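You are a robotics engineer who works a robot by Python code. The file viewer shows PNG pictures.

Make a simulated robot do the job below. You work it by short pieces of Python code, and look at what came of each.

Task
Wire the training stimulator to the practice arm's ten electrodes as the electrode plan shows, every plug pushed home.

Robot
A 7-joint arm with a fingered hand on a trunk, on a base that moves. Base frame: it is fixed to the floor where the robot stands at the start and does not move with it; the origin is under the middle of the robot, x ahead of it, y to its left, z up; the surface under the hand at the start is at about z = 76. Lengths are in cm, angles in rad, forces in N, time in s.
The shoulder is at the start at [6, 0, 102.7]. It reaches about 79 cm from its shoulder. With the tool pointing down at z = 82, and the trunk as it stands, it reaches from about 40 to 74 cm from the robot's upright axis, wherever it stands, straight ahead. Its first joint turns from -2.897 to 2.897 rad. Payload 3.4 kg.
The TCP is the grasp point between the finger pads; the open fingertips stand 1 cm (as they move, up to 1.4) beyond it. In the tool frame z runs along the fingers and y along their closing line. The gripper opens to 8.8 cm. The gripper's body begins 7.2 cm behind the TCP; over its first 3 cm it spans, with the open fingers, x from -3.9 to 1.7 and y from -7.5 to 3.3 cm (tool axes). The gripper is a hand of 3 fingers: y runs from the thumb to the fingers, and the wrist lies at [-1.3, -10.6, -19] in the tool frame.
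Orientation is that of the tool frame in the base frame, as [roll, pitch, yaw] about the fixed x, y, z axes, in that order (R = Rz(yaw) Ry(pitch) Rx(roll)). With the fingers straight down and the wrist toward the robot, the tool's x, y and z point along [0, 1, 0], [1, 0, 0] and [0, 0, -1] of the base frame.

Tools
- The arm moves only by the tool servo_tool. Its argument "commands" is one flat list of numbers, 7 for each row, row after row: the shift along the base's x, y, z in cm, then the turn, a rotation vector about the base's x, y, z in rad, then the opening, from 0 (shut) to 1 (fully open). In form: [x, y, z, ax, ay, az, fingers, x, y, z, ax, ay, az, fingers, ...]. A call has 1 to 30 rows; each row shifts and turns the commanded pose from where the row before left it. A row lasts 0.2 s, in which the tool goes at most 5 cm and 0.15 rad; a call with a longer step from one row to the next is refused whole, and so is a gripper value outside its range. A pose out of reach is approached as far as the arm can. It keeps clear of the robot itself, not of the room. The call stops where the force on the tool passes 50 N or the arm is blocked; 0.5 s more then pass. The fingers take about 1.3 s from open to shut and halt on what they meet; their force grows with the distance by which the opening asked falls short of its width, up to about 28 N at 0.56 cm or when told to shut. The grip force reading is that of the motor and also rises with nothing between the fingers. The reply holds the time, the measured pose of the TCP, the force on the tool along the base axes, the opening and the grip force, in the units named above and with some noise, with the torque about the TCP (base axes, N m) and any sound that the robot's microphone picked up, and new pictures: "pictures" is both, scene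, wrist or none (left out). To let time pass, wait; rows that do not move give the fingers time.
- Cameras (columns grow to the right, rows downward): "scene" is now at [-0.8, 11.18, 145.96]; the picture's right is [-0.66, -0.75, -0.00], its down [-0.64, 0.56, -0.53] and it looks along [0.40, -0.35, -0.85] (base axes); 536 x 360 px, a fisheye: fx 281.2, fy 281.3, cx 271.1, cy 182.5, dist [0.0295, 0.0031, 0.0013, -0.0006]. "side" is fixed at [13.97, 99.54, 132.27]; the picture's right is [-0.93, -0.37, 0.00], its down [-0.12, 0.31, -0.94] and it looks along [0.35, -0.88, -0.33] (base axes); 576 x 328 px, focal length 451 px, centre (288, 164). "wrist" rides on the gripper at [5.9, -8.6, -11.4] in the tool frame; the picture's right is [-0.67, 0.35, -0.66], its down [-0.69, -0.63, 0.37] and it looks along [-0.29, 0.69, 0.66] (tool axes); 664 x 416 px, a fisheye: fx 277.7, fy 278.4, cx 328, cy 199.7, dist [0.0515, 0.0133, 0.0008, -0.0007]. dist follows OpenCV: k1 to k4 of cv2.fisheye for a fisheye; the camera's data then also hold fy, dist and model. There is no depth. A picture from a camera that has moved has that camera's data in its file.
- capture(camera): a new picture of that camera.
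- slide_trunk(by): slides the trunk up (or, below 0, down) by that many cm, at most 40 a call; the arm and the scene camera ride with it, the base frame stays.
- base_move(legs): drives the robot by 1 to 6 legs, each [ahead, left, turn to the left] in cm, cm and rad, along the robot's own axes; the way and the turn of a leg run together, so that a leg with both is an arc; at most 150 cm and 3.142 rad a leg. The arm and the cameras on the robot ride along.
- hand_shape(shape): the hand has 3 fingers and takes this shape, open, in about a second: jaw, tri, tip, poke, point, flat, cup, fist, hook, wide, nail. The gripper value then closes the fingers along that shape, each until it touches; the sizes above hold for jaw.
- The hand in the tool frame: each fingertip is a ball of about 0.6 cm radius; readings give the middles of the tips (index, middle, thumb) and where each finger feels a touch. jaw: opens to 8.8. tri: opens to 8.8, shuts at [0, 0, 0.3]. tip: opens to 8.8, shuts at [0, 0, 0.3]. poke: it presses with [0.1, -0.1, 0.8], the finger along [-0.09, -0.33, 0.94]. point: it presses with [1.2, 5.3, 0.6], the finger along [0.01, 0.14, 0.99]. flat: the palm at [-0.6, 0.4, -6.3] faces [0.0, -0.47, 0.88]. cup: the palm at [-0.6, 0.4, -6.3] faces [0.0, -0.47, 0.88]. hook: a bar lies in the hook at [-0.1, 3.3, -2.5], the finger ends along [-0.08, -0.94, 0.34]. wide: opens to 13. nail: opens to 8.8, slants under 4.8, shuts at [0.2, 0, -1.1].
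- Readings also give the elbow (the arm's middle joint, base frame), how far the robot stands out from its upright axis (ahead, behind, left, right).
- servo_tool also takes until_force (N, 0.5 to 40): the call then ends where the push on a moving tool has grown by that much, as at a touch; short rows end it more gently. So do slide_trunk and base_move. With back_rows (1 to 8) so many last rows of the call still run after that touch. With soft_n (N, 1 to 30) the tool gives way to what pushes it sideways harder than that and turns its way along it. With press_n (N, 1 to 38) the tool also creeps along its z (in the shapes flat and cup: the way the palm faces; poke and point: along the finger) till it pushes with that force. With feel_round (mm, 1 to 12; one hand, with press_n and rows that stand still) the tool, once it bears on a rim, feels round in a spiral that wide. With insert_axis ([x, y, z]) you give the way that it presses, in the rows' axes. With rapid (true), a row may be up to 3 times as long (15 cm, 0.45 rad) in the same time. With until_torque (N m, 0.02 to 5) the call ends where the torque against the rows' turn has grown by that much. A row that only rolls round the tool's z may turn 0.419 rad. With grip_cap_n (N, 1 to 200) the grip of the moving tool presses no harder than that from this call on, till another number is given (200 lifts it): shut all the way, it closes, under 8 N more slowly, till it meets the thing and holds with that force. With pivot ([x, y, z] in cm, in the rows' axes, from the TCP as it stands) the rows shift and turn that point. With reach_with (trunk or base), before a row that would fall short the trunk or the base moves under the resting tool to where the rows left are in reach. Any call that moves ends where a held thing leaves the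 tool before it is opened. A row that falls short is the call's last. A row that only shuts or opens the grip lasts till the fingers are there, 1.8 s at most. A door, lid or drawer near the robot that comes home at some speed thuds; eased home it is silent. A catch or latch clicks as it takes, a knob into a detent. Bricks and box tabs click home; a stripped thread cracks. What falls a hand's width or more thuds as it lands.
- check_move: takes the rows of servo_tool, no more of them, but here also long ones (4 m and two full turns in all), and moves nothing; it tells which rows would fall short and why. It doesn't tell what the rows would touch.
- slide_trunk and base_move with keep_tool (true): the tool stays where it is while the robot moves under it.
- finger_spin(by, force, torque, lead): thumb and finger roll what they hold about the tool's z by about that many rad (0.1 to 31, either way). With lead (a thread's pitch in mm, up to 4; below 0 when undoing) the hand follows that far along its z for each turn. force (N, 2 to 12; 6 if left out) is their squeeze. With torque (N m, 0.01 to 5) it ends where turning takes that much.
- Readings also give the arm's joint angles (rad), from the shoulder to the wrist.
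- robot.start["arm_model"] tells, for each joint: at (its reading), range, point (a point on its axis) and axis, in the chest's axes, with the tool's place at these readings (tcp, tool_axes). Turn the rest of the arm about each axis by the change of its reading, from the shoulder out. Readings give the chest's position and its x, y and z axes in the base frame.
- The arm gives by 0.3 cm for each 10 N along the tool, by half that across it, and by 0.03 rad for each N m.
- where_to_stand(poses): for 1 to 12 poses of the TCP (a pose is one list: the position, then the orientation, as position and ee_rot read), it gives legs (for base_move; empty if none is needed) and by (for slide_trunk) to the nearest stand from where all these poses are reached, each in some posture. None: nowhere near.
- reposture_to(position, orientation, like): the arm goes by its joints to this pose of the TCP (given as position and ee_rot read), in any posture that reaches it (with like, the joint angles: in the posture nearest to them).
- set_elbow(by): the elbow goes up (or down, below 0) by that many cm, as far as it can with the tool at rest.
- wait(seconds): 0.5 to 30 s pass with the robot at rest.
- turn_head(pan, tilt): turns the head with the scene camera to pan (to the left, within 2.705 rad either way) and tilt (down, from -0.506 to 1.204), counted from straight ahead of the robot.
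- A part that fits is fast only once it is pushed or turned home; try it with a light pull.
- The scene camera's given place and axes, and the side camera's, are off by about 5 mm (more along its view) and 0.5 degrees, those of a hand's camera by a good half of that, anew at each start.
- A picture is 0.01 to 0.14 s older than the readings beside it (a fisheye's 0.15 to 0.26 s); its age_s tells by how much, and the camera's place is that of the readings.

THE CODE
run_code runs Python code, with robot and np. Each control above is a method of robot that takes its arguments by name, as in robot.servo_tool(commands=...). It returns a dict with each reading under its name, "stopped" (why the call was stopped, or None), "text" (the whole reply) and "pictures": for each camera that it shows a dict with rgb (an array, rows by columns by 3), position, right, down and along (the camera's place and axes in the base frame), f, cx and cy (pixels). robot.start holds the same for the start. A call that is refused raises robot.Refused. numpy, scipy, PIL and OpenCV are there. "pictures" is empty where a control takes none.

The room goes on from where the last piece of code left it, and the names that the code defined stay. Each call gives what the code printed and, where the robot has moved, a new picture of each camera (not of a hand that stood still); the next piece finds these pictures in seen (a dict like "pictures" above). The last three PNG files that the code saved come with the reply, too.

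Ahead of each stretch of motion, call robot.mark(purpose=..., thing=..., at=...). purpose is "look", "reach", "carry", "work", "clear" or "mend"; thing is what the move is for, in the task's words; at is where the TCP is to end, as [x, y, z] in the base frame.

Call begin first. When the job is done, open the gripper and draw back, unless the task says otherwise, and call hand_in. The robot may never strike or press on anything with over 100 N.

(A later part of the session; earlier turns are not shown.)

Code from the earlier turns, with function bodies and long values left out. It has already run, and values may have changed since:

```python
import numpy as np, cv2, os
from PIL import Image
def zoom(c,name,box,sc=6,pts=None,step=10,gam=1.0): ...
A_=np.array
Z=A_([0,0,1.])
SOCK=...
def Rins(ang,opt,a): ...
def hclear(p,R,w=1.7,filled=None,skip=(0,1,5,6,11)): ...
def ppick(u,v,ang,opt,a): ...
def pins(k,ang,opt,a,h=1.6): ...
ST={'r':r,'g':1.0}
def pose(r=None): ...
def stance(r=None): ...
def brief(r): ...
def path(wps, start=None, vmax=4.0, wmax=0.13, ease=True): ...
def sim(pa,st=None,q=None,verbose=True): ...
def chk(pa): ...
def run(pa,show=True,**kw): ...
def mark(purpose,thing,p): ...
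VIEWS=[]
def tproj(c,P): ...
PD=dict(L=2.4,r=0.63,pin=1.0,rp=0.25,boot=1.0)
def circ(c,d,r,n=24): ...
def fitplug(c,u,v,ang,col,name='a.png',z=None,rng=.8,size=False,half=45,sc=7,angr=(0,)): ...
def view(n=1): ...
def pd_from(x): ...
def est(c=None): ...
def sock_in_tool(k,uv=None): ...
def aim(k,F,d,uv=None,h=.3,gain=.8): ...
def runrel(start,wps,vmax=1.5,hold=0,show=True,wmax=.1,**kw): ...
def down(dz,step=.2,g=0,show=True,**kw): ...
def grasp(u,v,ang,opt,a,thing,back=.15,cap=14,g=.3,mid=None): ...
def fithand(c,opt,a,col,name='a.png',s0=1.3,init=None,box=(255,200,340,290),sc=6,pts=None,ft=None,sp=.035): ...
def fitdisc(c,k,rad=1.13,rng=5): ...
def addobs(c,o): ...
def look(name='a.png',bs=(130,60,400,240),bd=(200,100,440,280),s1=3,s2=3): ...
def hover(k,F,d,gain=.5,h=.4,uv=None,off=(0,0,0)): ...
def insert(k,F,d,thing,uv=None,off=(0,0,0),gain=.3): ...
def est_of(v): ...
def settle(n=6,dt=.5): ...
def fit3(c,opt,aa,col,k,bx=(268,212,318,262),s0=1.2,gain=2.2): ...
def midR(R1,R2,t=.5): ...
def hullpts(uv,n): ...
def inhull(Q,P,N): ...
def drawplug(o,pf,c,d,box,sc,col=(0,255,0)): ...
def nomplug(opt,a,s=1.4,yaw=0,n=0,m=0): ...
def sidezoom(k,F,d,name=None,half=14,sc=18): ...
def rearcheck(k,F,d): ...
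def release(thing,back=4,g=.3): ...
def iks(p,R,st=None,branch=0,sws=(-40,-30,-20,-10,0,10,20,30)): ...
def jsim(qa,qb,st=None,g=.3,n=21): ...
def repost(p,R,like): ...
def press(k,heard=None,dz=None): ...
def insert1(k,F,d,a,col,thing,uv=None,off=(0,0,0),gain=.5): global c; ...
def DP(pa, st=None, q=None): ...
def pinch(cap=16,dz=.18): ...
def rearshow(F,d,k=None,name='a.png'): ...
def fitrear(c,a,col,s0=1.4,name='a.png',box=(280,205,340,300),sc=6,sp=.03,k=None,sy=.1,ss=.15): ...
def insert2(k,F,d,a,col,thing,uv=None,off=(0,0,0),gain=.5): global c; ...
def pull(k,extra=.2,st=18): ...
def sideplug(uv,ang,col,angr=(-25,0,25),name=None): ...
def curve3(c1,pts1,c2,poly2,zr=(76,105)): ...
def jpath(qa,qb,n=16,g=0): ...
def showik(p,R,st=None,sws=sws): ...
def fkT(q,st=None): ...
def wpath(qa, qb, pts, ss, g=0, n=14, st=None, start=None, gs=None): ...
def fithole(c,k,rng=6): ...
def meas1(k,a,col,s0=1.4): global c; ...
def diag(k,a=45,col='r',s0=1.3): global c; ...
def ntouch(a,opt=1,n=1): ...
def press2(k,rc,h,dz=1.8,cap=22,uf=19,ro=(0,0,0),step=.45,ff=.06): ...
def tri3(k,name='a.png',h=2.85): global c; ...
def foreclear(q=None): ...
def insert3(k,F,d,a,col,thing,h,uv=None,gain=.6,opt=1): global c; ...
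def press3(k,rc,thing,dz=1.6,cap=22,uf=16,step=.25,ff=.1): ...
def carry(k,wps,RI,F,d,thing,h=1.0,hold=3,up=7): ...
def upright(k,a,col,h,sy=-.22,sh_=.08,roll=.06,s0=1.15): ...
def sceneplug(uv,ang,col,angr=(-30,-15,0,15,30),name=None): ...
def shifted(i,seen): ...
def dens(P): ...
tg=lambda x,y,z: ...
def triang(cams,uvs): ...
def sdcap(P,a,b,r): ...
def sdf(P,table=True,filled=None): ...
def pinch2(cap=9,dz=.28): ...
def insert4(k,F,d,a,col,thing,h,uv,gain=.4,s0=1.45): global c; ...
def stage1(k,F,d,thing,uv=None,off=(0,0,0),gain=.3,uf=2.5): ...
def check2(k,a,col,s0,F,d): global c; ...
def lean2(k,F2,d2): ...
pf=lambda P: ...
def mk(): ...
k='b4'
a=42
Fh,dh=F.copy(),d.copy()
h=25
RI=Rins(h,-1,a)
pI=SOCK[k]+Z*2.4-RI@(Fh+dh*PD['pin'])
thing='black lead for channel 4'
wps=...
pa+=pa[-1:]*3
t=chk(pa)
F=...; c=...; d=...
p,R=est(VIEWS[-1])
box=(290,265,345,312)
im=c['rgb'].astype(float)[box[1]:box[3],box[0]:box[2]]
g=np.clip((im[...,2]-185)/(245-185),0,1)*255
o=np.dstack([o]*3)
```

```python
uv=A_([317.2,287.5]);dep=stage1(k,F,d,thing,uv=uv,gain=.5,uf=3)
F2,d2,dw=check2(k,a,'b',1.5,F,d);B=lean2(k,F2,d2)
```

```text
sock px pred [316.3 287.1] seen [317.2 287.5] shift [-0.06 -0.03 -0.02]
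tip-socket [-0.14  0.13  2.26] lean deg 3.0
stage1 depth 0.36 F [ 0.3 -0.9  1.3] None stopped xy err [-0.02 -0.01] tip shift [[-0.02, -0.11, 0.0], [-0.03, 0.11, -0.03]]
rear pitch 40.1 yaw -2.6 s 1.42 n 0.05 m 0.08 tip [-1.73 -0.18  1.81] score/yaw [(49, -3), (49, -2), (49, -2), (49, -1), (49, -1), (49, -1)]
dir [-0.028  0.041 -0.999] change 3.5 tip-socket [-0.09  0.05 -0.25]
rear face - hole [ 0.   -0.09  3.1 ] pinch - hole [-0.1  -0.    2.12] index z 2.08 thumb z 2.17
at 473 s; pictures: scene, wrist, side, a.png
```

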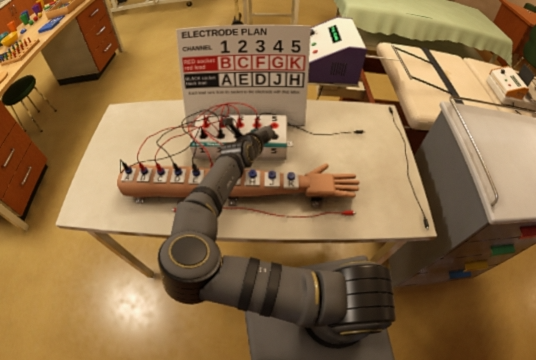

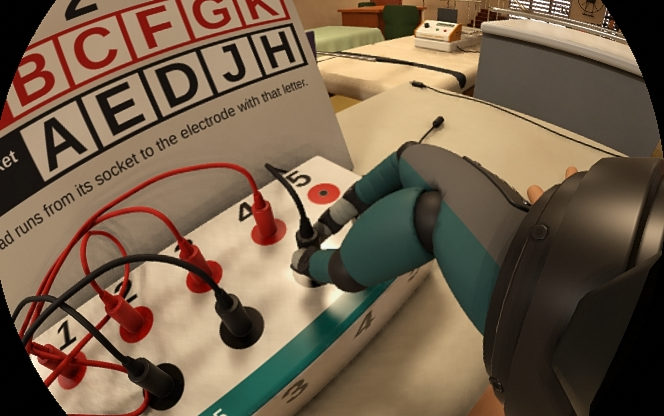

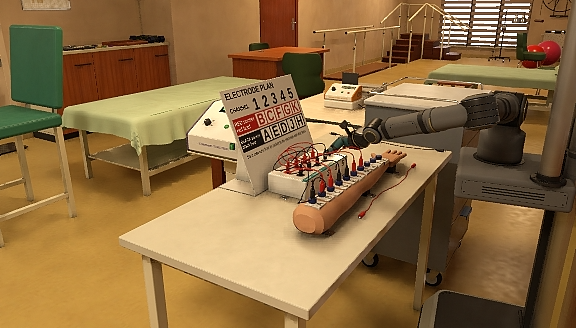

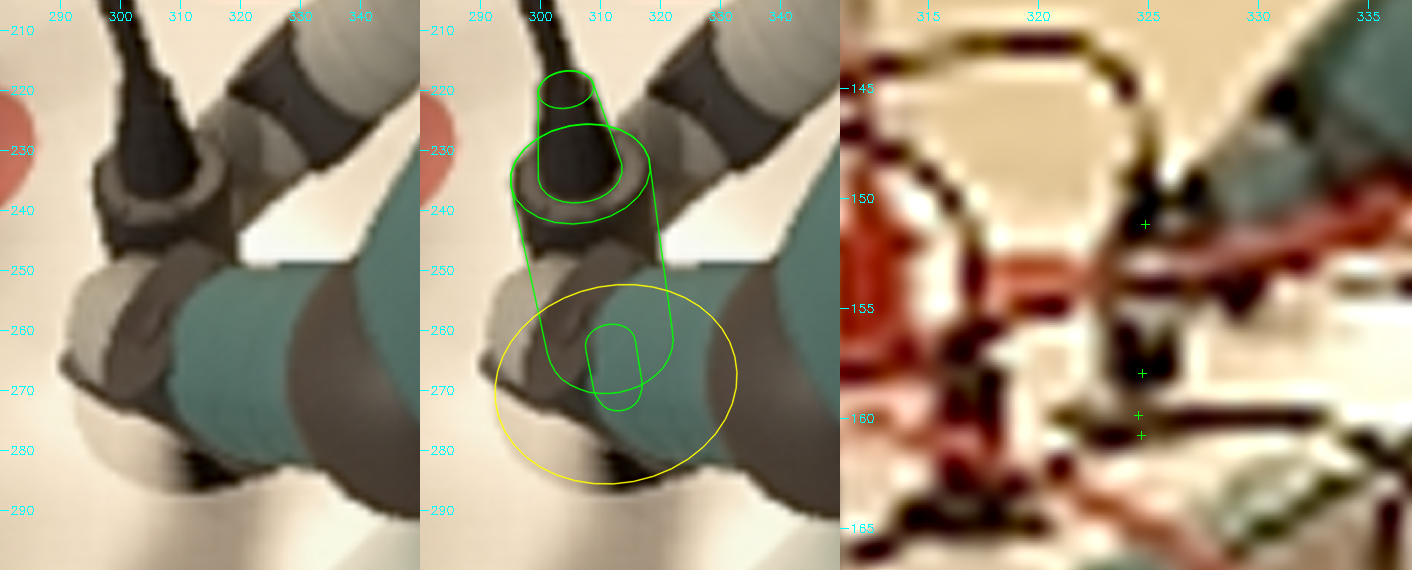

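```python
ok=press3(k,A_([-.06,.12,0]),thing,dz=1.6,ff=.1,uf=17);brief(ST['r'])
c=view(2);Image.fromarray(np.hstack([zoom(c,None,(275,200,360,310),6,gam=.7)])).save('a.png')
```

```text
press depth 1.35 F [ 1.  -3.2 15.9] heard snap gf 22.3  [[0.06, 0.79, 0.32], [0.23, -0.97, 0.17]]
pull n=1 depth 0.99 F [ 0.7  1.3 -1.2] mean [0.31, -0.35, -2.03] None
HOLDS
t 476.2 stop: None | p [ 62.12 -29.91  84.08] F [ 0.7  1.3 -1.2] Tq [0.   0.   0.01] w 0.5 gf 12.2 q [-1.38  1.41 -1.25  1.83  1.1   0.22  1.54]
    {'mean force': [0.31, -0.35, -2.03], 'fingertips': [[0.06, 0.79, 0.32], [-0.59, -0.19, -5.02], [-0.3, -0.98, 0.21]], 'touch': [[0.12, 0.57, 0.32], None, [-0.04, -0.61, 0.26]], "joints allow a turn about the tool's z of": [4.712, -5.061]}
at 476 s; pictures: scene, wrist, side, a.png
```

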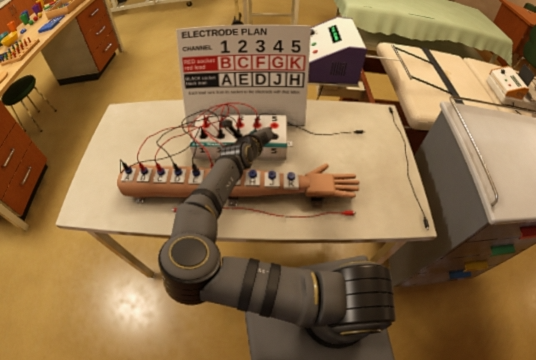

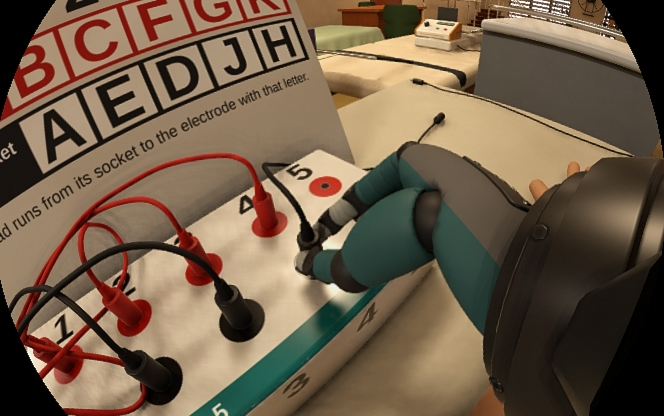

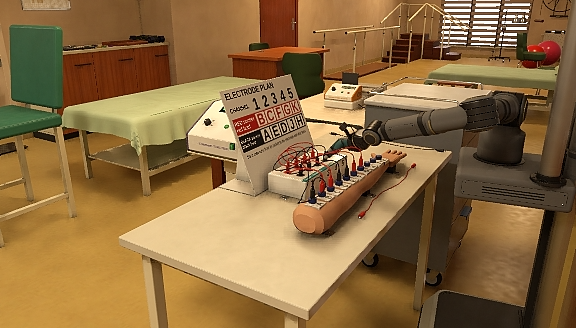

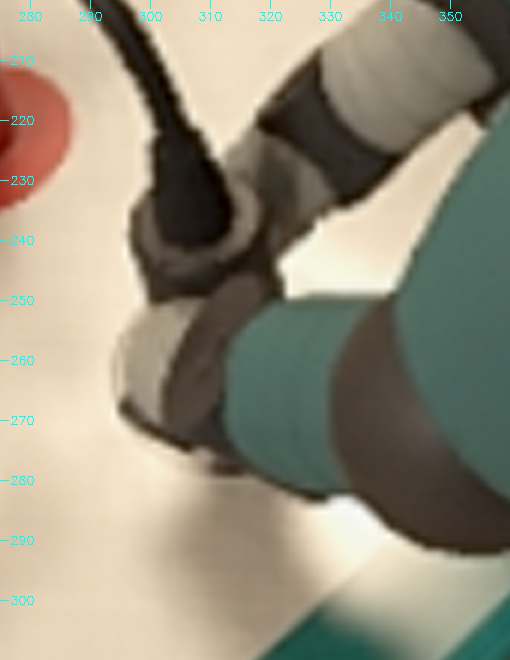

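```python
pl=sceneplug((359.5,131.5),-60,'b',name='a.png');print(pl)
c=view(3);pw=fitplug(c,*pl,'b',name='b.png',angr=(-15,0,15),rng=1.5,half=25,sc=12);print(pw)
look('l.png',bs=(190,80,440,240))
```

```text
plug [ 71.14 -65.32] ang -83.1 [] score 0.67
(np.float64(71.13848380670746), np.float64(-65.32241964806005), np.float64(-83.06488037489414))
plug [ 71.13 -65.09] ang -82.4 [] score 0.64
(np.float64(71.12637191794971), np.float64(-65.08769623553599), np.float64(-82.42462129396351))
at 476 s; pictures: a.png, b.png, l.png
```

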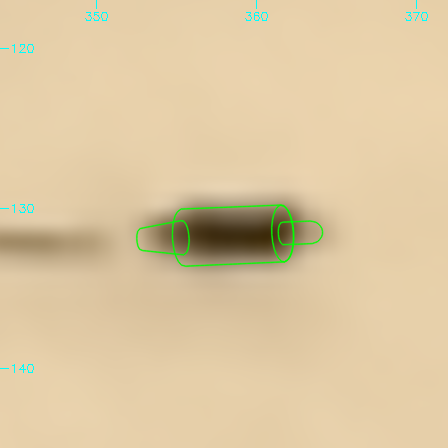

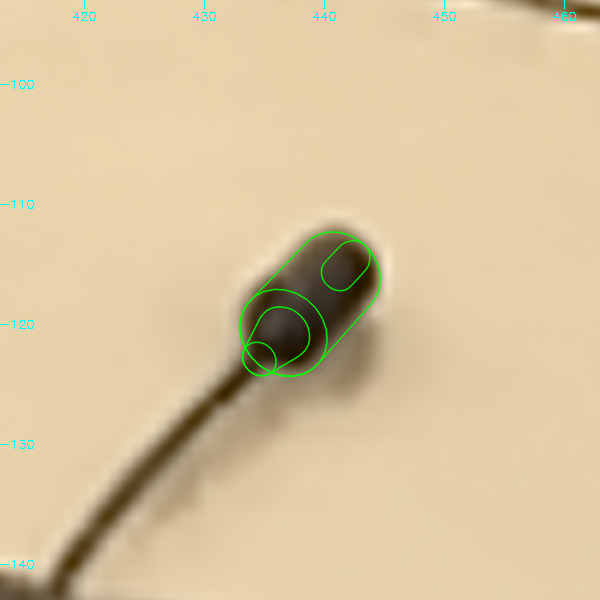

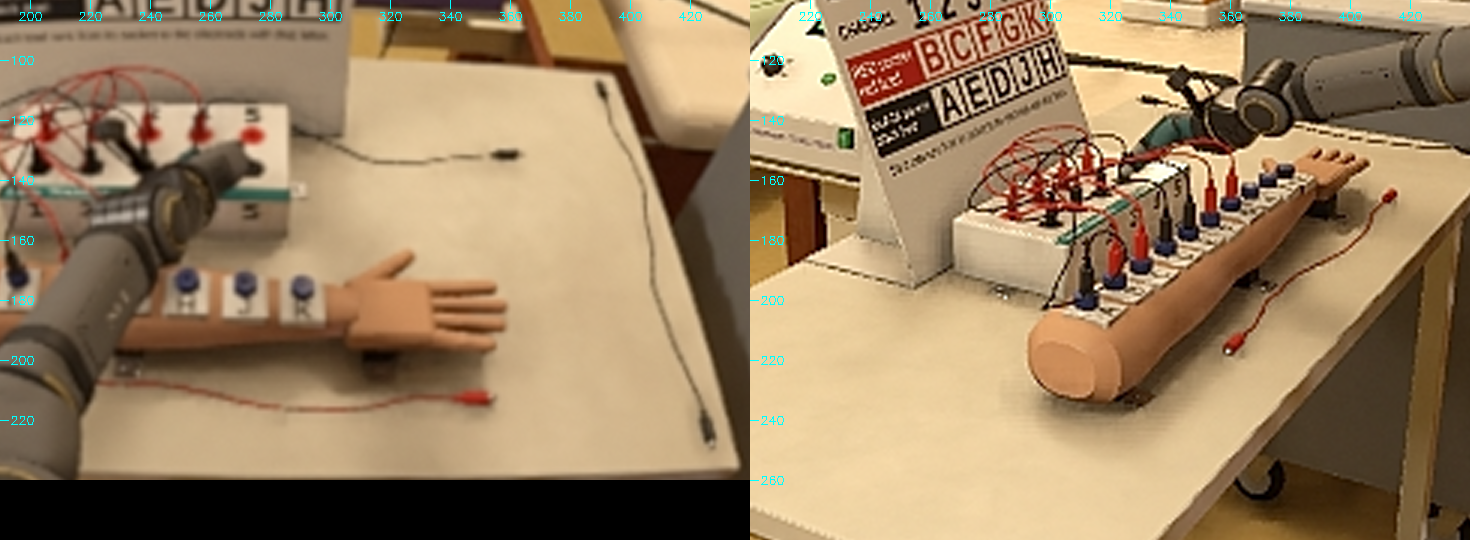

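```python
pl=(71.13,-65.2,-82.8);st=stance();print(st,ST['r']['joint angles'])
for a_ in (25,35,42):
    print('pick',a_);pP,RP=ppick(*pl,-1,a_);print(hclear(pP,RP));showik(pP,RP)
for h_ in (-30,-15,0,15):
    print('J',h_);pI,RI=pins('J',h_,-1,40);print(hclear(pI,RI));showik(pI,RI)
```

```text
(np.float64(4.8882911616083495), np.float64(-49.88933663138187), np.float64(9.657268443423229), np.float64(102.79)) [-1.384, 1.412, -1.255, 1.834, 1.098, 0.225, 1.539]
pick 25
(np.float64(2.4), 7)
  b 0 sw -60 [-0.2   1.39 -1.05  1.23  1.73  0.49 -1.4 ] m 0.67
  b 0 sw -45 [-0.1   1.26 -0.82  1.23  1.52  0.35 -1.42] m 0.80
  b 0 sw -30 [ 0.04  1.15 -0.57  1.23  1.2   0.22 -1.32] m 0.91
  b 0 sw -15 [ 0.2   1.08 -0.29  1.23  0.4   0.11 -0.73] m 0.98
  b 0 sw 0 [ 0.38  1.06  0.    1.23 -0.87  0.15  0.33] m 1.00
  b 0 sw 15 [ 0.57  1.08  0.29  1.23 -1.37  0.28  0.61] m 0.98
  b 0 sw 30 [ 0.73  1.15  0.57  1.23 -1.62  0.42  0.64] m 0.91
  b 0 sw 45 [ 0.87  1.26  0.82  1.23 -1.81  0.55  0.6 ] m 0.80
  b 0 sw 60 [ 0.97  1.39  1.05  1.23 -1.97  0.68  0.53] m 0.67
  b 1 sw -60 [-0.2   1.39 -1.05  1.23 -1.41 -0.49  1.74] m 0.67
  b 1 sw -45 [-0.1   1.26 -0.82  1.23 -1.62 -0.35  1.73] m 0.80
  b 1 sw -30 [ 0.04  1.15 -0.57  1.23 -1.94 -0.22  1.83] m 0.91
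  b 1 sw -15 [ 0.2   1.08 -0.29  1.23 -2.74 -0.11  2.41] m 0.12
  b 1 sw 0 [ 0.38  1.06  0.    1.23  2.27 -0.15 -2.81] m 0.19
  b 1 sw 15 [ 0.57  1.08  0.29  1.23  1.77 -0.28 -2.53] m 0.47
  b 1 sw 30 [ 0.73  1.15  0.57  1.23  1.52 -0.42 -2.5 ] m 0.50
  b 1 sw 45 [ 0.87  1.26  0.82  1.23  1.33 -0.55 -2.54] m 0.46
  b 1 sw 60 [ 0.97  1.39  1.05  1.23  1.17 -0.68 -2.61] m 0.39
pick 35
(np.float64(2.1), 7)
  b 0 sw -60 [-0.28  1.4  -1.04  1.28  1.7   0.31 -1.44] m 0.66
  b 0 sw -45 [-0.17  1.27 -0.81  1.28  1.49  0.17 -1.45] m 0.79
  b 0 sw -30 [-0.03  1.16 -0.57  1.28  0.51  0.04 -0.68] m 0.90
  b 0 sw -15 [ 0.14  1.09 -0.29  1.28 -1.41  0.13  1.02] m 0.97
  b 0 sw 0 [ 0.33  1.06  0.    1.28 -1.66  0.28  1.05] m 1.00
  b 0 sw 15 [ 0.52  1.09  0.29  1.28 -1.81  0.42  0.98] m 0.97
  b 0 sw 30 [ 0.69  1.16  0.57  1.28 -1.95  0.55  0.88] m 0.90
  b 0 sw 45 [ 0.82  1.27  0.81  1.28 -2.08  0.68  0.78] m 0.78
  b 0 sw 60 [ 0.93  1.4   1.04  1.28 -2.22  0.8   0.66] m 0.65
  b 1 sw -60 [-0.28  1.4  -1.04  1.28 -1.44 -0.31  1.71] m 0.66
  b 1 sw -45 [-0.17  1.27 -0.81  1.28 -1.65 -0.17  1.69] m 0.79
  b 1 sw -30 [-0.03  1.16 -0.57  1.28 -2.63 -0.04  2.46] m 0.23
  b 1 sw -15 [ 0.14  1.09 -0.29  1.28  1.73 -0.13 -2.12] m 0.88
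  b 1 sw 0 [ 0.33  1.06  0.    1.28  1.48 -0.28 -2.1 ] m 0.91
  b 1 sw 15 [ 0.52  1.09  0.29  1.28  1.33 -0.42 -2.16] m 0.84
  b 1 sw 30 [ 0.69  1.16  0.57  1.28  1.19 -0.55 -2.26] m 0.74
  b 1 sw 45 [ 0.82  1.27  0.81  1.28  1.06 -0.68 -2.36] m 0.64
  b 1 sw 60 [ 0.93  1.4   1.04  1.28  0.93 -0.8  -2.48] m 0.52
pick 42
(np.float64(1.8), 7)
  b 0 sw -60 [-0.32  1.42 -1.02  1.29  1.64  0.18 -1.42] m 0.64
  b 0 sw -45 [-0.21  1.29 -0.8   1.29  1.26  0.04 -1.26] m 0.77
  b 0 sw -30 [-0.07  1.18 -0.56  1.29 -1.54  0.11  1.33] m 0.88
  b 0 sw -15 [ 0.1   1.11 -0.29  1.29 -1.72  0.26  1.28] m 0.95
  b 0 sw 0 [ 0.29  1.08  0.    1.29 -1.85  0.4   1.19] m 0.98
  b 0 sw 15 [ 0.48  1.11  0.29  1.29 -1.97  0.53  1.08] m 0.89
  b 0 sw 30 [ 0.65  1.18  0.56  1.29 -2.09  0.66  0.97] m 0.77
  b 0 sw 45 [ 0.79  1.29  0.8   1.29 -2.22  0.78  0.85] m 0.64
  b 0 sw 60 [ 0.89  1.42  1.02  1.29 -2.35  0.89  0.72] m 0.51
  b 1 sw -60 [-0.32  1.42 -1.02  1.29 -1.5  -0.18  1.72] m 0.64
  b 1 sw -45 [-0.21  1.29 -0.8   1.29 -1.88 -0.04  1.88] m 0.77
  b 1 sw -30 [-0.07  1.18 -0.56  1.29  1.6  -0.11 -1.82] m 0.88
  b 1 sw -15 [ 0.1   1.11 -0.29  1.29  1.43 -0.26 -1.86] m 0.95
  b 1 sw 0 [ 0.29  1.08  0.    1.29  1.3  -0.4  -1.96] m 0.98
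  b 1 sw 15 [ 0.48  1.11  0.29  1.29  1.17 -0.53 -2.06] m 0.94
  b 1 sw 30 [ 0.65  1.18  0.56  1.29  1.05 -0.66 -2.18] m 0.83
  b 1 sw 45 [ 0.79  1.29  0.8   1.29  0.92 -0.78 -2.3 ] m 0.71
  b 1 sw 60 [ 0.89  1.42  1.02  1.29  0.79 -0.89 -2.42] m 0.58
J -30
(np.float64(2.0), 0)
  b 0 sw -30 [-1.23  0.88 -0.7   1.75 -0.37  1.24 -2.9 ] m 0.11
  b 0 sw -15 [-0.98  0.77 -0.38  1.75 -0.61  1.33 -2.73] m 0.28
  b 0 sw 0 [-0.67  0.73  0.    1.75 -0.82  1.45 -2.58] m 0.42
  b 0 sw 15 [-0.36  0.77  0.38  1.75 -1.01  1.59 -2.47] m 0.41
  b 0 sw 30 [-0.1   0.88  0.7   1.75 -1.19  1.76 -2.39] m 0.25
  b 1 sw -15 [-0.98  0.77 -0.38  1.75  2.54 -1.33  0.41] m 0.33
  b 1 sw 0 [-0.67  0.73  0.    1.75  2.32 -1.45  0.56] m 0.54
  b 1 sw 15 [-0.36  0.77  0.38  1.75  2.13 -1.59  0.67] m 0.41
  b 1 sw 30 [-0.1   0.88  0.7   1.75  1.95 -1.76  0.75] m 0.25
J -15
(np.float64(1.9), 0)
  b 0 sw -30 [-1.38  0.8  -0.76  1.98 -0.53  1.   -2.89] m 0.11
  b 0 sw -15 [-1.09  0.66 -0.43  1.98 -0.79  1.12 -2.71] m 0.29
  b 0 sw 0 [-0.7   0.61  0.    1.98 -1.01  1.28 -2.58] m 0.42
  b 0 sw 15 [-0.32  0.66  0.43  1.98 -1.19  1.46 -2.48] m 0.52
  b 0 sw 30 [-0.03  0.8   0.76  1.98 -1.36  1.65 -2.43] m 0.36
  b 0 sw 45 [ 0.16  0.98  1.    1.98 -1.53  1.85 -2.4 ] m 0.16
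  b 1 sw -30 [-1.38  0.8  -0.76  1.98  2.61 -1.    0.25] m 0.25
  b 1 sw -15 [-1.09  0.66 -0.43  1.98  2.35 -1.12  0.43] m 0.51
  b 1 sw 0 [-0.7   0.61  0.    1.98  2.13 -1.28  0.56] m 0.58
  b 1 sw 15 [-0.32  0.66  0.43  1.98  1.95 -1.46  0.66] m 0.55
  b 1 sw 30 [-0.03  0.8   0.76  1.98  1.78 -1.65  0.71] m 0.36
  b 1 sw 45 [ 0.16  0.98  1.    1.98  1.61 -1.85  0.74] m 0.16
J 0
(np.float64(1.9), 0)
  b 0 sw -60 [-1.82  1.15 -1.21  2.2   0.04  0.6   2.83] m 0.17
  b 0 sw -30 [-1.5   0.72 -0.84  2.2  -0.78  0.76 -2.81] m 0.19
  b 0 sw -15 [-1.18  0.56 -0.5   2.2  -1.05  0.93 -2.64] m 0.37
  b 0 sw 0 [-0.71  0.5   0.    2.2  -1.25  1.12 -2.53] m 0.37
  b 0 sw 15 [-0.23  0.56  0.5   2.2  -1.42  1.33 -2.48] m 0.37
  b 0 sw 30 [ 0.09  0.72  0.84  2.2  -1.57  1.54 -2.46] m 0.37
  b 0 sw 45 [ 0.29  0.92  1.06  2.2  -1.73  1.76 -2.48] m 0.25
  b 1 sw -45 [-1.7   0.92 -1.06  2.2   2.73 -0.64  0.05] m 0.14
  b 1 sw -30 [-1.5   0.72 -0.84  2.2   2.36 -0.76  0.33] m 0.37
  b 1 sw -15 [-1.18  0.56 -0.5   2.2   2.09 -0.93  0.51] m 0.37
  b 1 sw 0 [-0.71  0.5   0.    2.2   1.89 -1.12  0.61] m 0.37
  b 1 sw 15 [-0.23  0.56  0.5   2.2   1.72 -1.33  0.66] m 0.37
  b 1 sw 30 [ 0.09  0.72  0.84  2.2   1.57 -1.54  0.68] m 0.37
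  b 1 sw 45 [ 0.29  0.92  1.06  2.2   1.42 -1.76  0.66] m 0.25
J 15
(np.float64(2.0), 0)
  b 0 sw -60 [-1.9   1.12 -1.24  2.39 -0.06  0.26  2.79] m 0.18
  b 0 sw -45 [-1.78  0.88 -1.12  2.39 -0.84  0.36 -2.82] m 0.18
  b 0 sw -30 [-1.59  0.66 -0.93  2.39 -1.22  0.55 -2.56] m 0.18
  b 0 sw -15 [-1.25  0.48 -0.58  2.39 -1.42  0.77 -2.47] m 0.18
  b 0 sw 0 [-0.66  0.4   0.    2.39 -1.57  0.99 -2.45] m 0.18
  b 0 sw 15 [-0.08  0.48  0.58  2.39 -1.7   1.22 -2.46] m 0.18
  b 0 sw 30 [ 0.26  0.66  0.93  2.39 -1.83  1.44 -2.51] m 0.18
  b 0 sw 45 [ 0.45  0.88  1.12  2.39 -1.96  1.65 -2.58] m 0.18
  b 0 sw 60 [ 0.57  1.12  1.24  2.39 -2.12  1.85 -2.68] m 0.16
  b 1 sw -45 [-1.78  0.88 -1.12  2.39  2.3  -0.36  0.32] m 0.18
  b 1 sw -30 [-1.59  0.66 -0.93  2.39  1.93 -0.55  0.58] m 0.18
  b 1 sw -15 [-1.25  0.48 -0.58  2.39  1.72 -0.77  0.67] m 0.18
  b 1 sw 0 [-0.66  0.4   0.    2.39  1.57 -0.99  0.69] m 0.18
  b 1 sw 15 [-0.08  0.48  0.58  2.39  1.44 -1.22  0.68] m 0.18
  b 1 sw 30 [ 0.26  0.66  0.93  2.39  1.31 -1.44  0.63] m 0.18
  b 1 sw 45 [ 0.45  0.88  1.12  2.39  1.18 -1.65  0.56] m 0.18
  b 1 sw 60 [ 0.57  1.12  1.24  2.39  1.02 -1.85  0.46] m 0.16
at 476 s; pictures: none, as the robot has not moved
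```

```python
p,R=pose();a=36;pP,RP=ppick(*pl,-1,a)
def mk():
    wps=[(p-R[:,2]*3.5+Z*1.0,R,.3),(A_([60,-35,94]),midR(R,RP,.25),.3),(A_([66,-55,92]),midR(R,RP,.8),.3),(pP+Z*5,RP,.3)]
    pa=path(wps,vmax=3.6,wmax=.115);pa+=pa[-1:]*3;return pa
g_=ST['g'];ST['g']=.3;pa=mk();ST['g']=g_;sim(pa);chk(pa);DP(pa)
```

```text
n=22 margin 0.56 dq 0.19 hand 2.0 (row 0) forearm 5.1 wristR 37 sw -70..-24 qend [-0.01  1.01 -0.5   1.33 -0.29  0.1  -0.01]
  check: every row is in reach
at 476 s; pictures: scene, wrist, side
```

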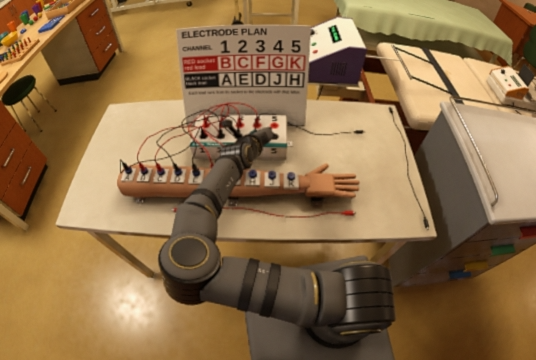

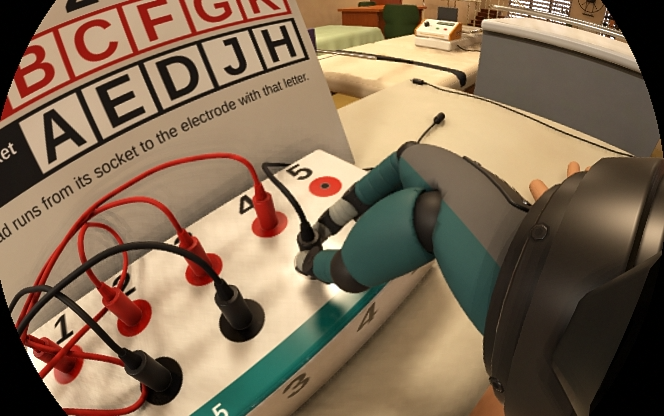

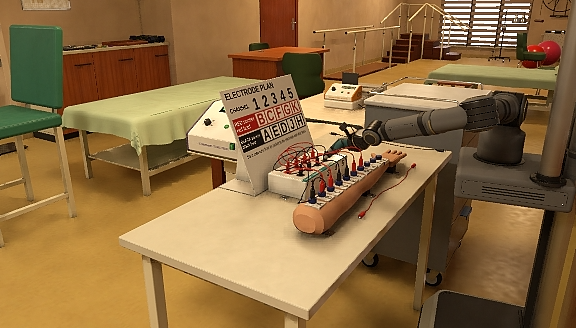

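```python
release(thing);p,R=pose();pa=mk();mark('reach','black lead for channel 4, free plug',pP);r=run(pa)
c=view(3);pl=fitplug(c,*pl,'b',name='a.png',angr=(-8,0,8),rng=.8)
```

```text
released w 2.63 None None
t 483.4 stop: None | p [ 71.13 -65.16  81.85] F [-0.4 -0.4  0.5] Tq [ 0.02  0.   -0.01] w 2.6 gf 0.0 q [-0.05  1.03 -0.56  1.32  0.06  0.1  -0.31]
    {'mean force': [0.22, 0.01, -0.15], 'fingertips': [[0.0, 1.9, 0.31], [-0.77, -0.29, -3.99], [-0.02, -2.03, 0.15]], "joints allow a turn about the tool's z of": [1.396, -1.047]}
plug [ 71.33 -65.6 ] ang -83.8 [] score 0.41
at 483 s; pictures: scene, wrist, side, a.png
```

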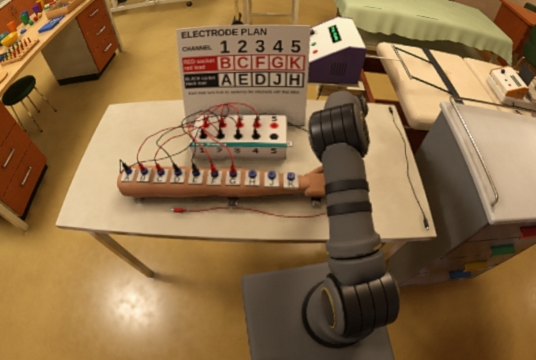

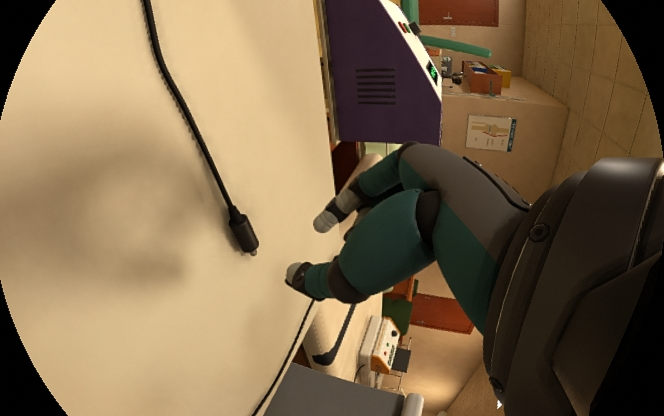

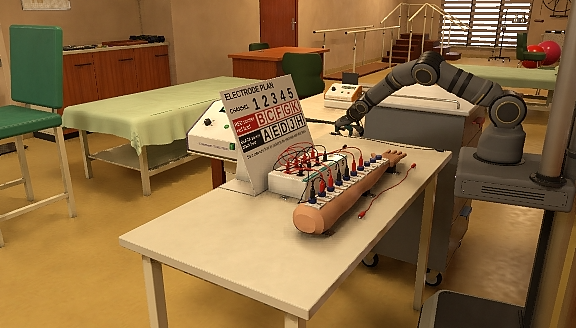

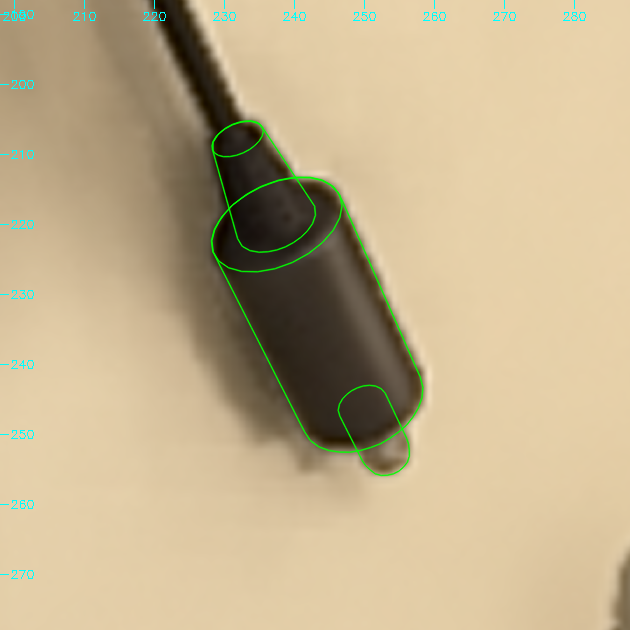

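```python
a=40;thing='black lead for channel 4, plug for electrode J'
r=grasp(*pl,-1,a,thing,back=.3)
r=pinch2();ntouch(a,-1)
c=view(3);F,d=fitrear(c,a,'b',s0=1.5,name='a.png',box=(275,200,360,310))
```

```text
t 486.2 stop: stopped in row 5: the force on the tool changed by as much as was asked; the commanded pose now lies on the row's line, as far along as the tool got | p [ 71.35 -64.98  76.97] F [-0.7 -0.5  0.2] Tq [ 0.01 -0.04 -0.02] w 2.6 gf 0.1 q [-0.15  1.24 -0.71  1.26  0.13  0.04 -0.19]
    {'fingertips': [[0.0, 1.9, 0.31], [-0.77, -0.29, -3.99], [-0.02, -2.03, 0.15]], 'touch': [[0.32, 2.14, 1.1], None, None], "joints allow a turn about the tool's z of": [1.222, -1.047], 'stopped in row 5': "the force on the tool changed by as much as was asked; the commanded pose now lies on the row's line, as far along as the tool got"}
t 488.3 stop: None | p [ 71.36 -65.    76.86] F [ 1.5 -0.8  2.3] Tq [-0.02 -0.06  0.01] w 0.93 gf 9.2 q [-0.15  1.24 -0.71  1.26  0.13  0.04 -0.19]
    {'mean force': [0.75, -0.2, 2.94], 'fingertips': [[-0.01, 1.16, 0.28], [-0.66, -0.27, -4.32], [-0.02, -0.86, 0.16]], 'touch': [[0.14, 0.9, 0.47], None, [0.02, -0.52, 0.17]], "joints allow a turn about the tool's z of": [1.222, -1.047]}
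touch offsets [-0.24, -0.03] tip distance 2.02
rear pitch 39.7 yaw -0.9 s 1.41 n 0.16 m 0.04 tip [-1.72  0.16  1.85] score/yaw [(24, -1), (24, -1), (24, -1), (24, -1), (23, 1), (23, 2)]
at 488 s; pictures: scene, wrist, side, a.png
```

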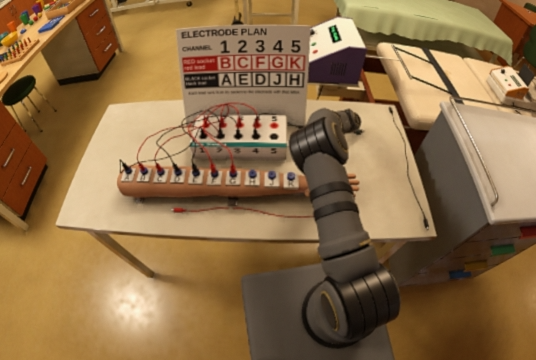

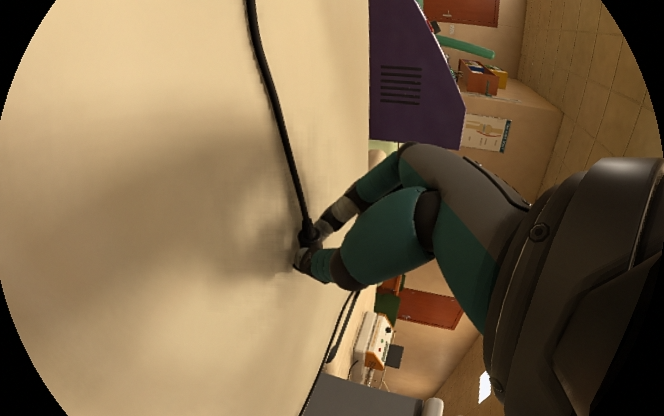

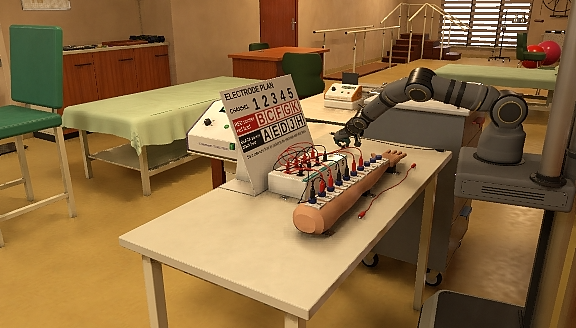

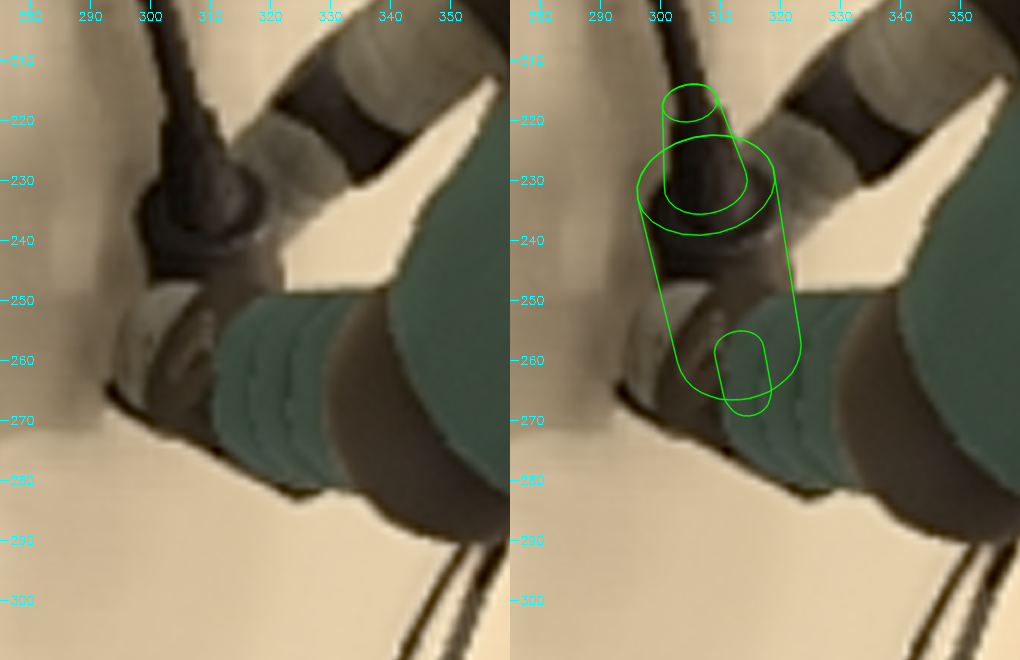

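```python
p,R=pose();k='J';Fh,dh=nomplug(-1,a,1.52)
def mkJ(h):
    RI=Rins(h,-1,a);pI=SOCK[k]+Z*2.4-RI@(Fh+dh*PD['pin'])
    wps=[(p+Z*4+A_([-.2,.5,0]),midR(R,RI,.03),0),(A_([66.5,-55,98]),midR(R,RI,.3),0),(A_([59,-38,113]),midR(R,RI,.65),0),(A_([53,-27,112]),midR(R,RI,.88),0),(A_([47.5,-32,100]),RI,0),(pI+Z*4,RI,0),(pI,RI,0)]
    pa=path(wps,vmax=3.6,wmax=.115);pa+=pa[-1:]*3;return pa,pI,RI
for h in (-20,-10,0):
    pa,pI,RI=mkJ(h);print(h,len(pa));sim(pa);chk(pa);print(hclear(pI-Z*3.4,RI))
```

```text
-20 32
  n=32 margin 0.40 dq 0.18 hand 3.6 (row 0) forearm 10.1 wristR 39 sw -86..-38 qend [-1.74  1.45 -1.43  1.9   0.45  1.12  2.6 ]
  check: every row is in reach
(np.float64(1.8), 0)
-10 31
  n=31 margin 0.51 dq 0.17 hand 3.6 (row 0) forearm 10.1 wristR 36 sw -86..-38 qend [-1.84  1.47 -1.46  2.05  0.53  0.94  2.45]
  check: every row is in reach
(np.float64(1.8), 0)
0 30
  n=30 margin 0.37 dq 0.17 hand 3.7 (row 0) forearm 10.2 wristR 32 sw -84..-36 qend [-1.93  1.43 -1.45  2.2   0.57  0.73  2.32]
  check: every row is in reach
(np.float64(1.8), 0)
at 488 s; pictures: scene, wrist, side
```

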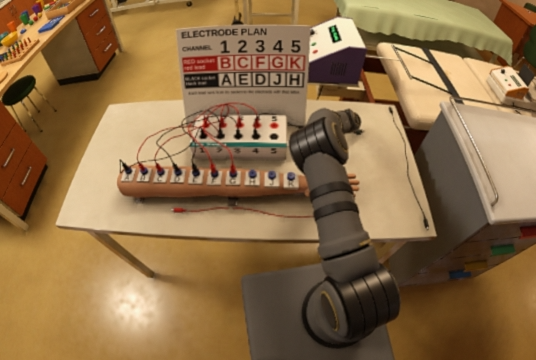

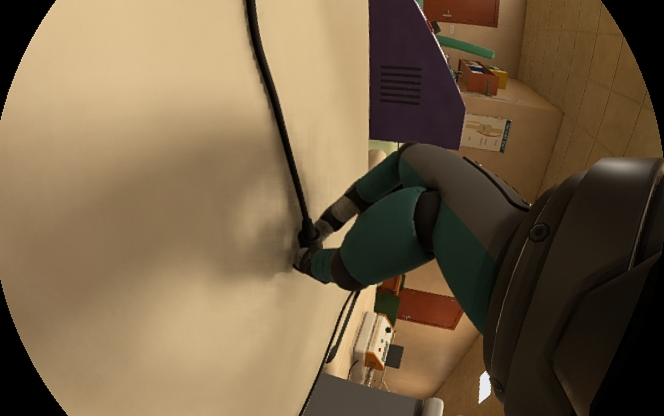

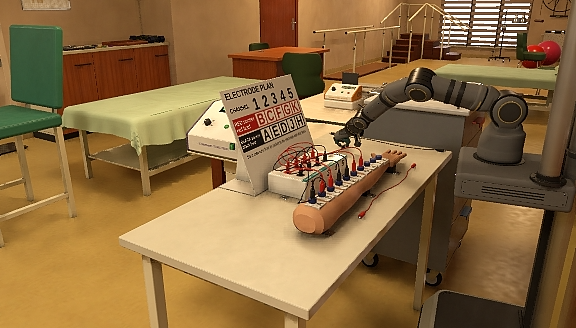

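```python
h=-8;pa,pI,RI=mkJ(h);pa=pa[:30] if len(pa)<=31 else pa;print(len(pa));t=chk(pa)
if t.startswith('every'):
    mark('carry',thing,pI-Z*3.4);r=run(pa)
    if not r['stopped']:
        settle();c=view(3);F,d=fitrear(c,a,'b',s0=1.52,name='a.png',box=(275,200,360,310),k=k);ntouch(a,-1);look('l.png')
```

```text
30
  check: every row is in reach
t 495.2 stop: None | p [ 46.64 -34.79  89.4 ] F [0.7 0.6 1.2] Tq [ 0.   -0.01 -0.01] w 1.05 gf 3.8 q [-1.88  1.79 -1.59  2.09  0.9   1.08  2.17]
    {'mean force': [0.02, -0.06, -0.38], 'fingertips': [[0.13, 1.08, 0.28], [-0.72, -0.28, -4.71], [0.03, -1.03, 0.19]], 'touch': [[0.09, 0.75, 0.32], None, [0.0, -0.52, 0.19]], "joints allow a turn about the tool's z of": [1.92, -0.175]}
settled after 1 [0.13 1.08 0.28] [ 0.03 -1.03  0.19]
rear pitch 37.7 yaw 2.6 s 1.59 n 0.08 m 0.04 tip [-1.88  0.18  1.85] score/yaw [(48, 3), (48, 3), (48, 2), (48, 3), (48, 3), (48, 3)]
touch offsets [0.02, -0.05] tip distance 2.11
at 496 s; pictures: scene, wrist, side, a.png, l.png
```

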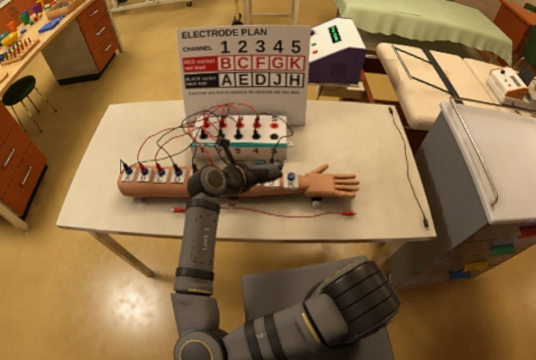

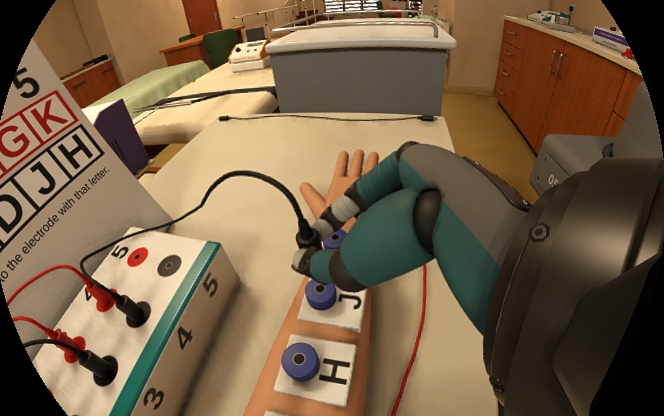

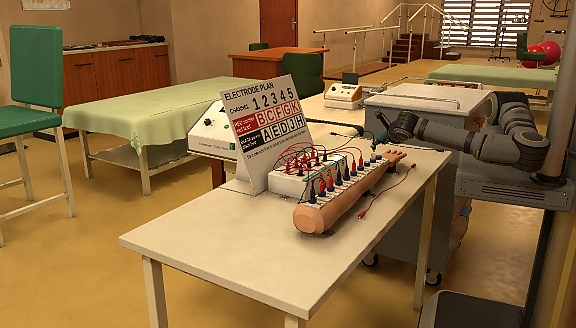

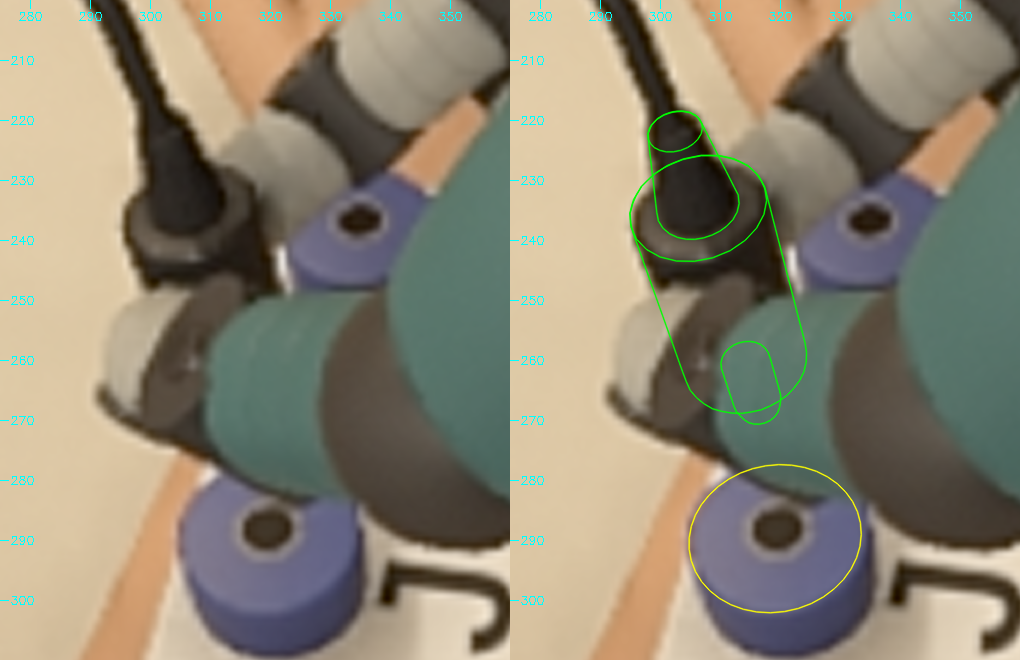

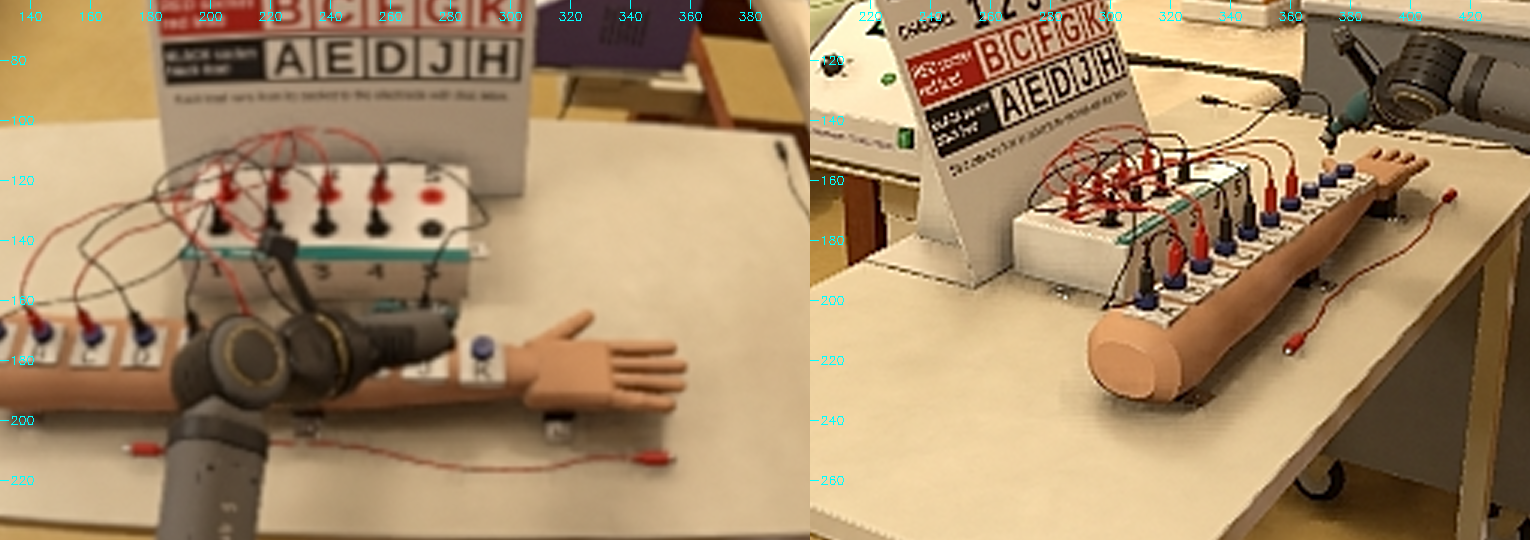

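```python
uv=A_([319.5,288.1]);_=sidezoom(k,F,d,'b.png',half=16,sc=18);dep=stage1(k,F,d,thing,uv=uv,gain=.5,uf=3)
F2,d2,dw=check2(k,a,'b',1.55,F,d);B=lean2(k,F2,d2)
```

```text
sock px pred [319.  289.3] seen [319.5 288.1] shift [-0.02 -0.08  0.04]
tip-socket [-0.1  -0.02  2.31] lean deg 3.2
stage1 depth 0.21 F [-0.2 -1.   0.3] None stopped xy err [0.1  0.03] tip shift [[0.0, 0.0, 0.0], [0.0, 0.0, 0.0]]
rear pitch 38.0 yaw 4.0 s 1.57 n 0.08 m 0.04 tip [-1.85  0.24  1.85] score/yaw [(48, 4), (48, 4), (48, 4), (48, 4), (48, 4), (48, 4)]
dir [-0.02  -0.043 -0.999] change 1.4 tip-socket [ 0.09 -0.09 -0.18]
rear face - hole [0.16 0.05 3.16] pinch - hole [0.07 0.07 2.34] index z 2.32 thumb z 2.35
at 498 s; pictures: scene, wrist, side, b.png, a.png
```

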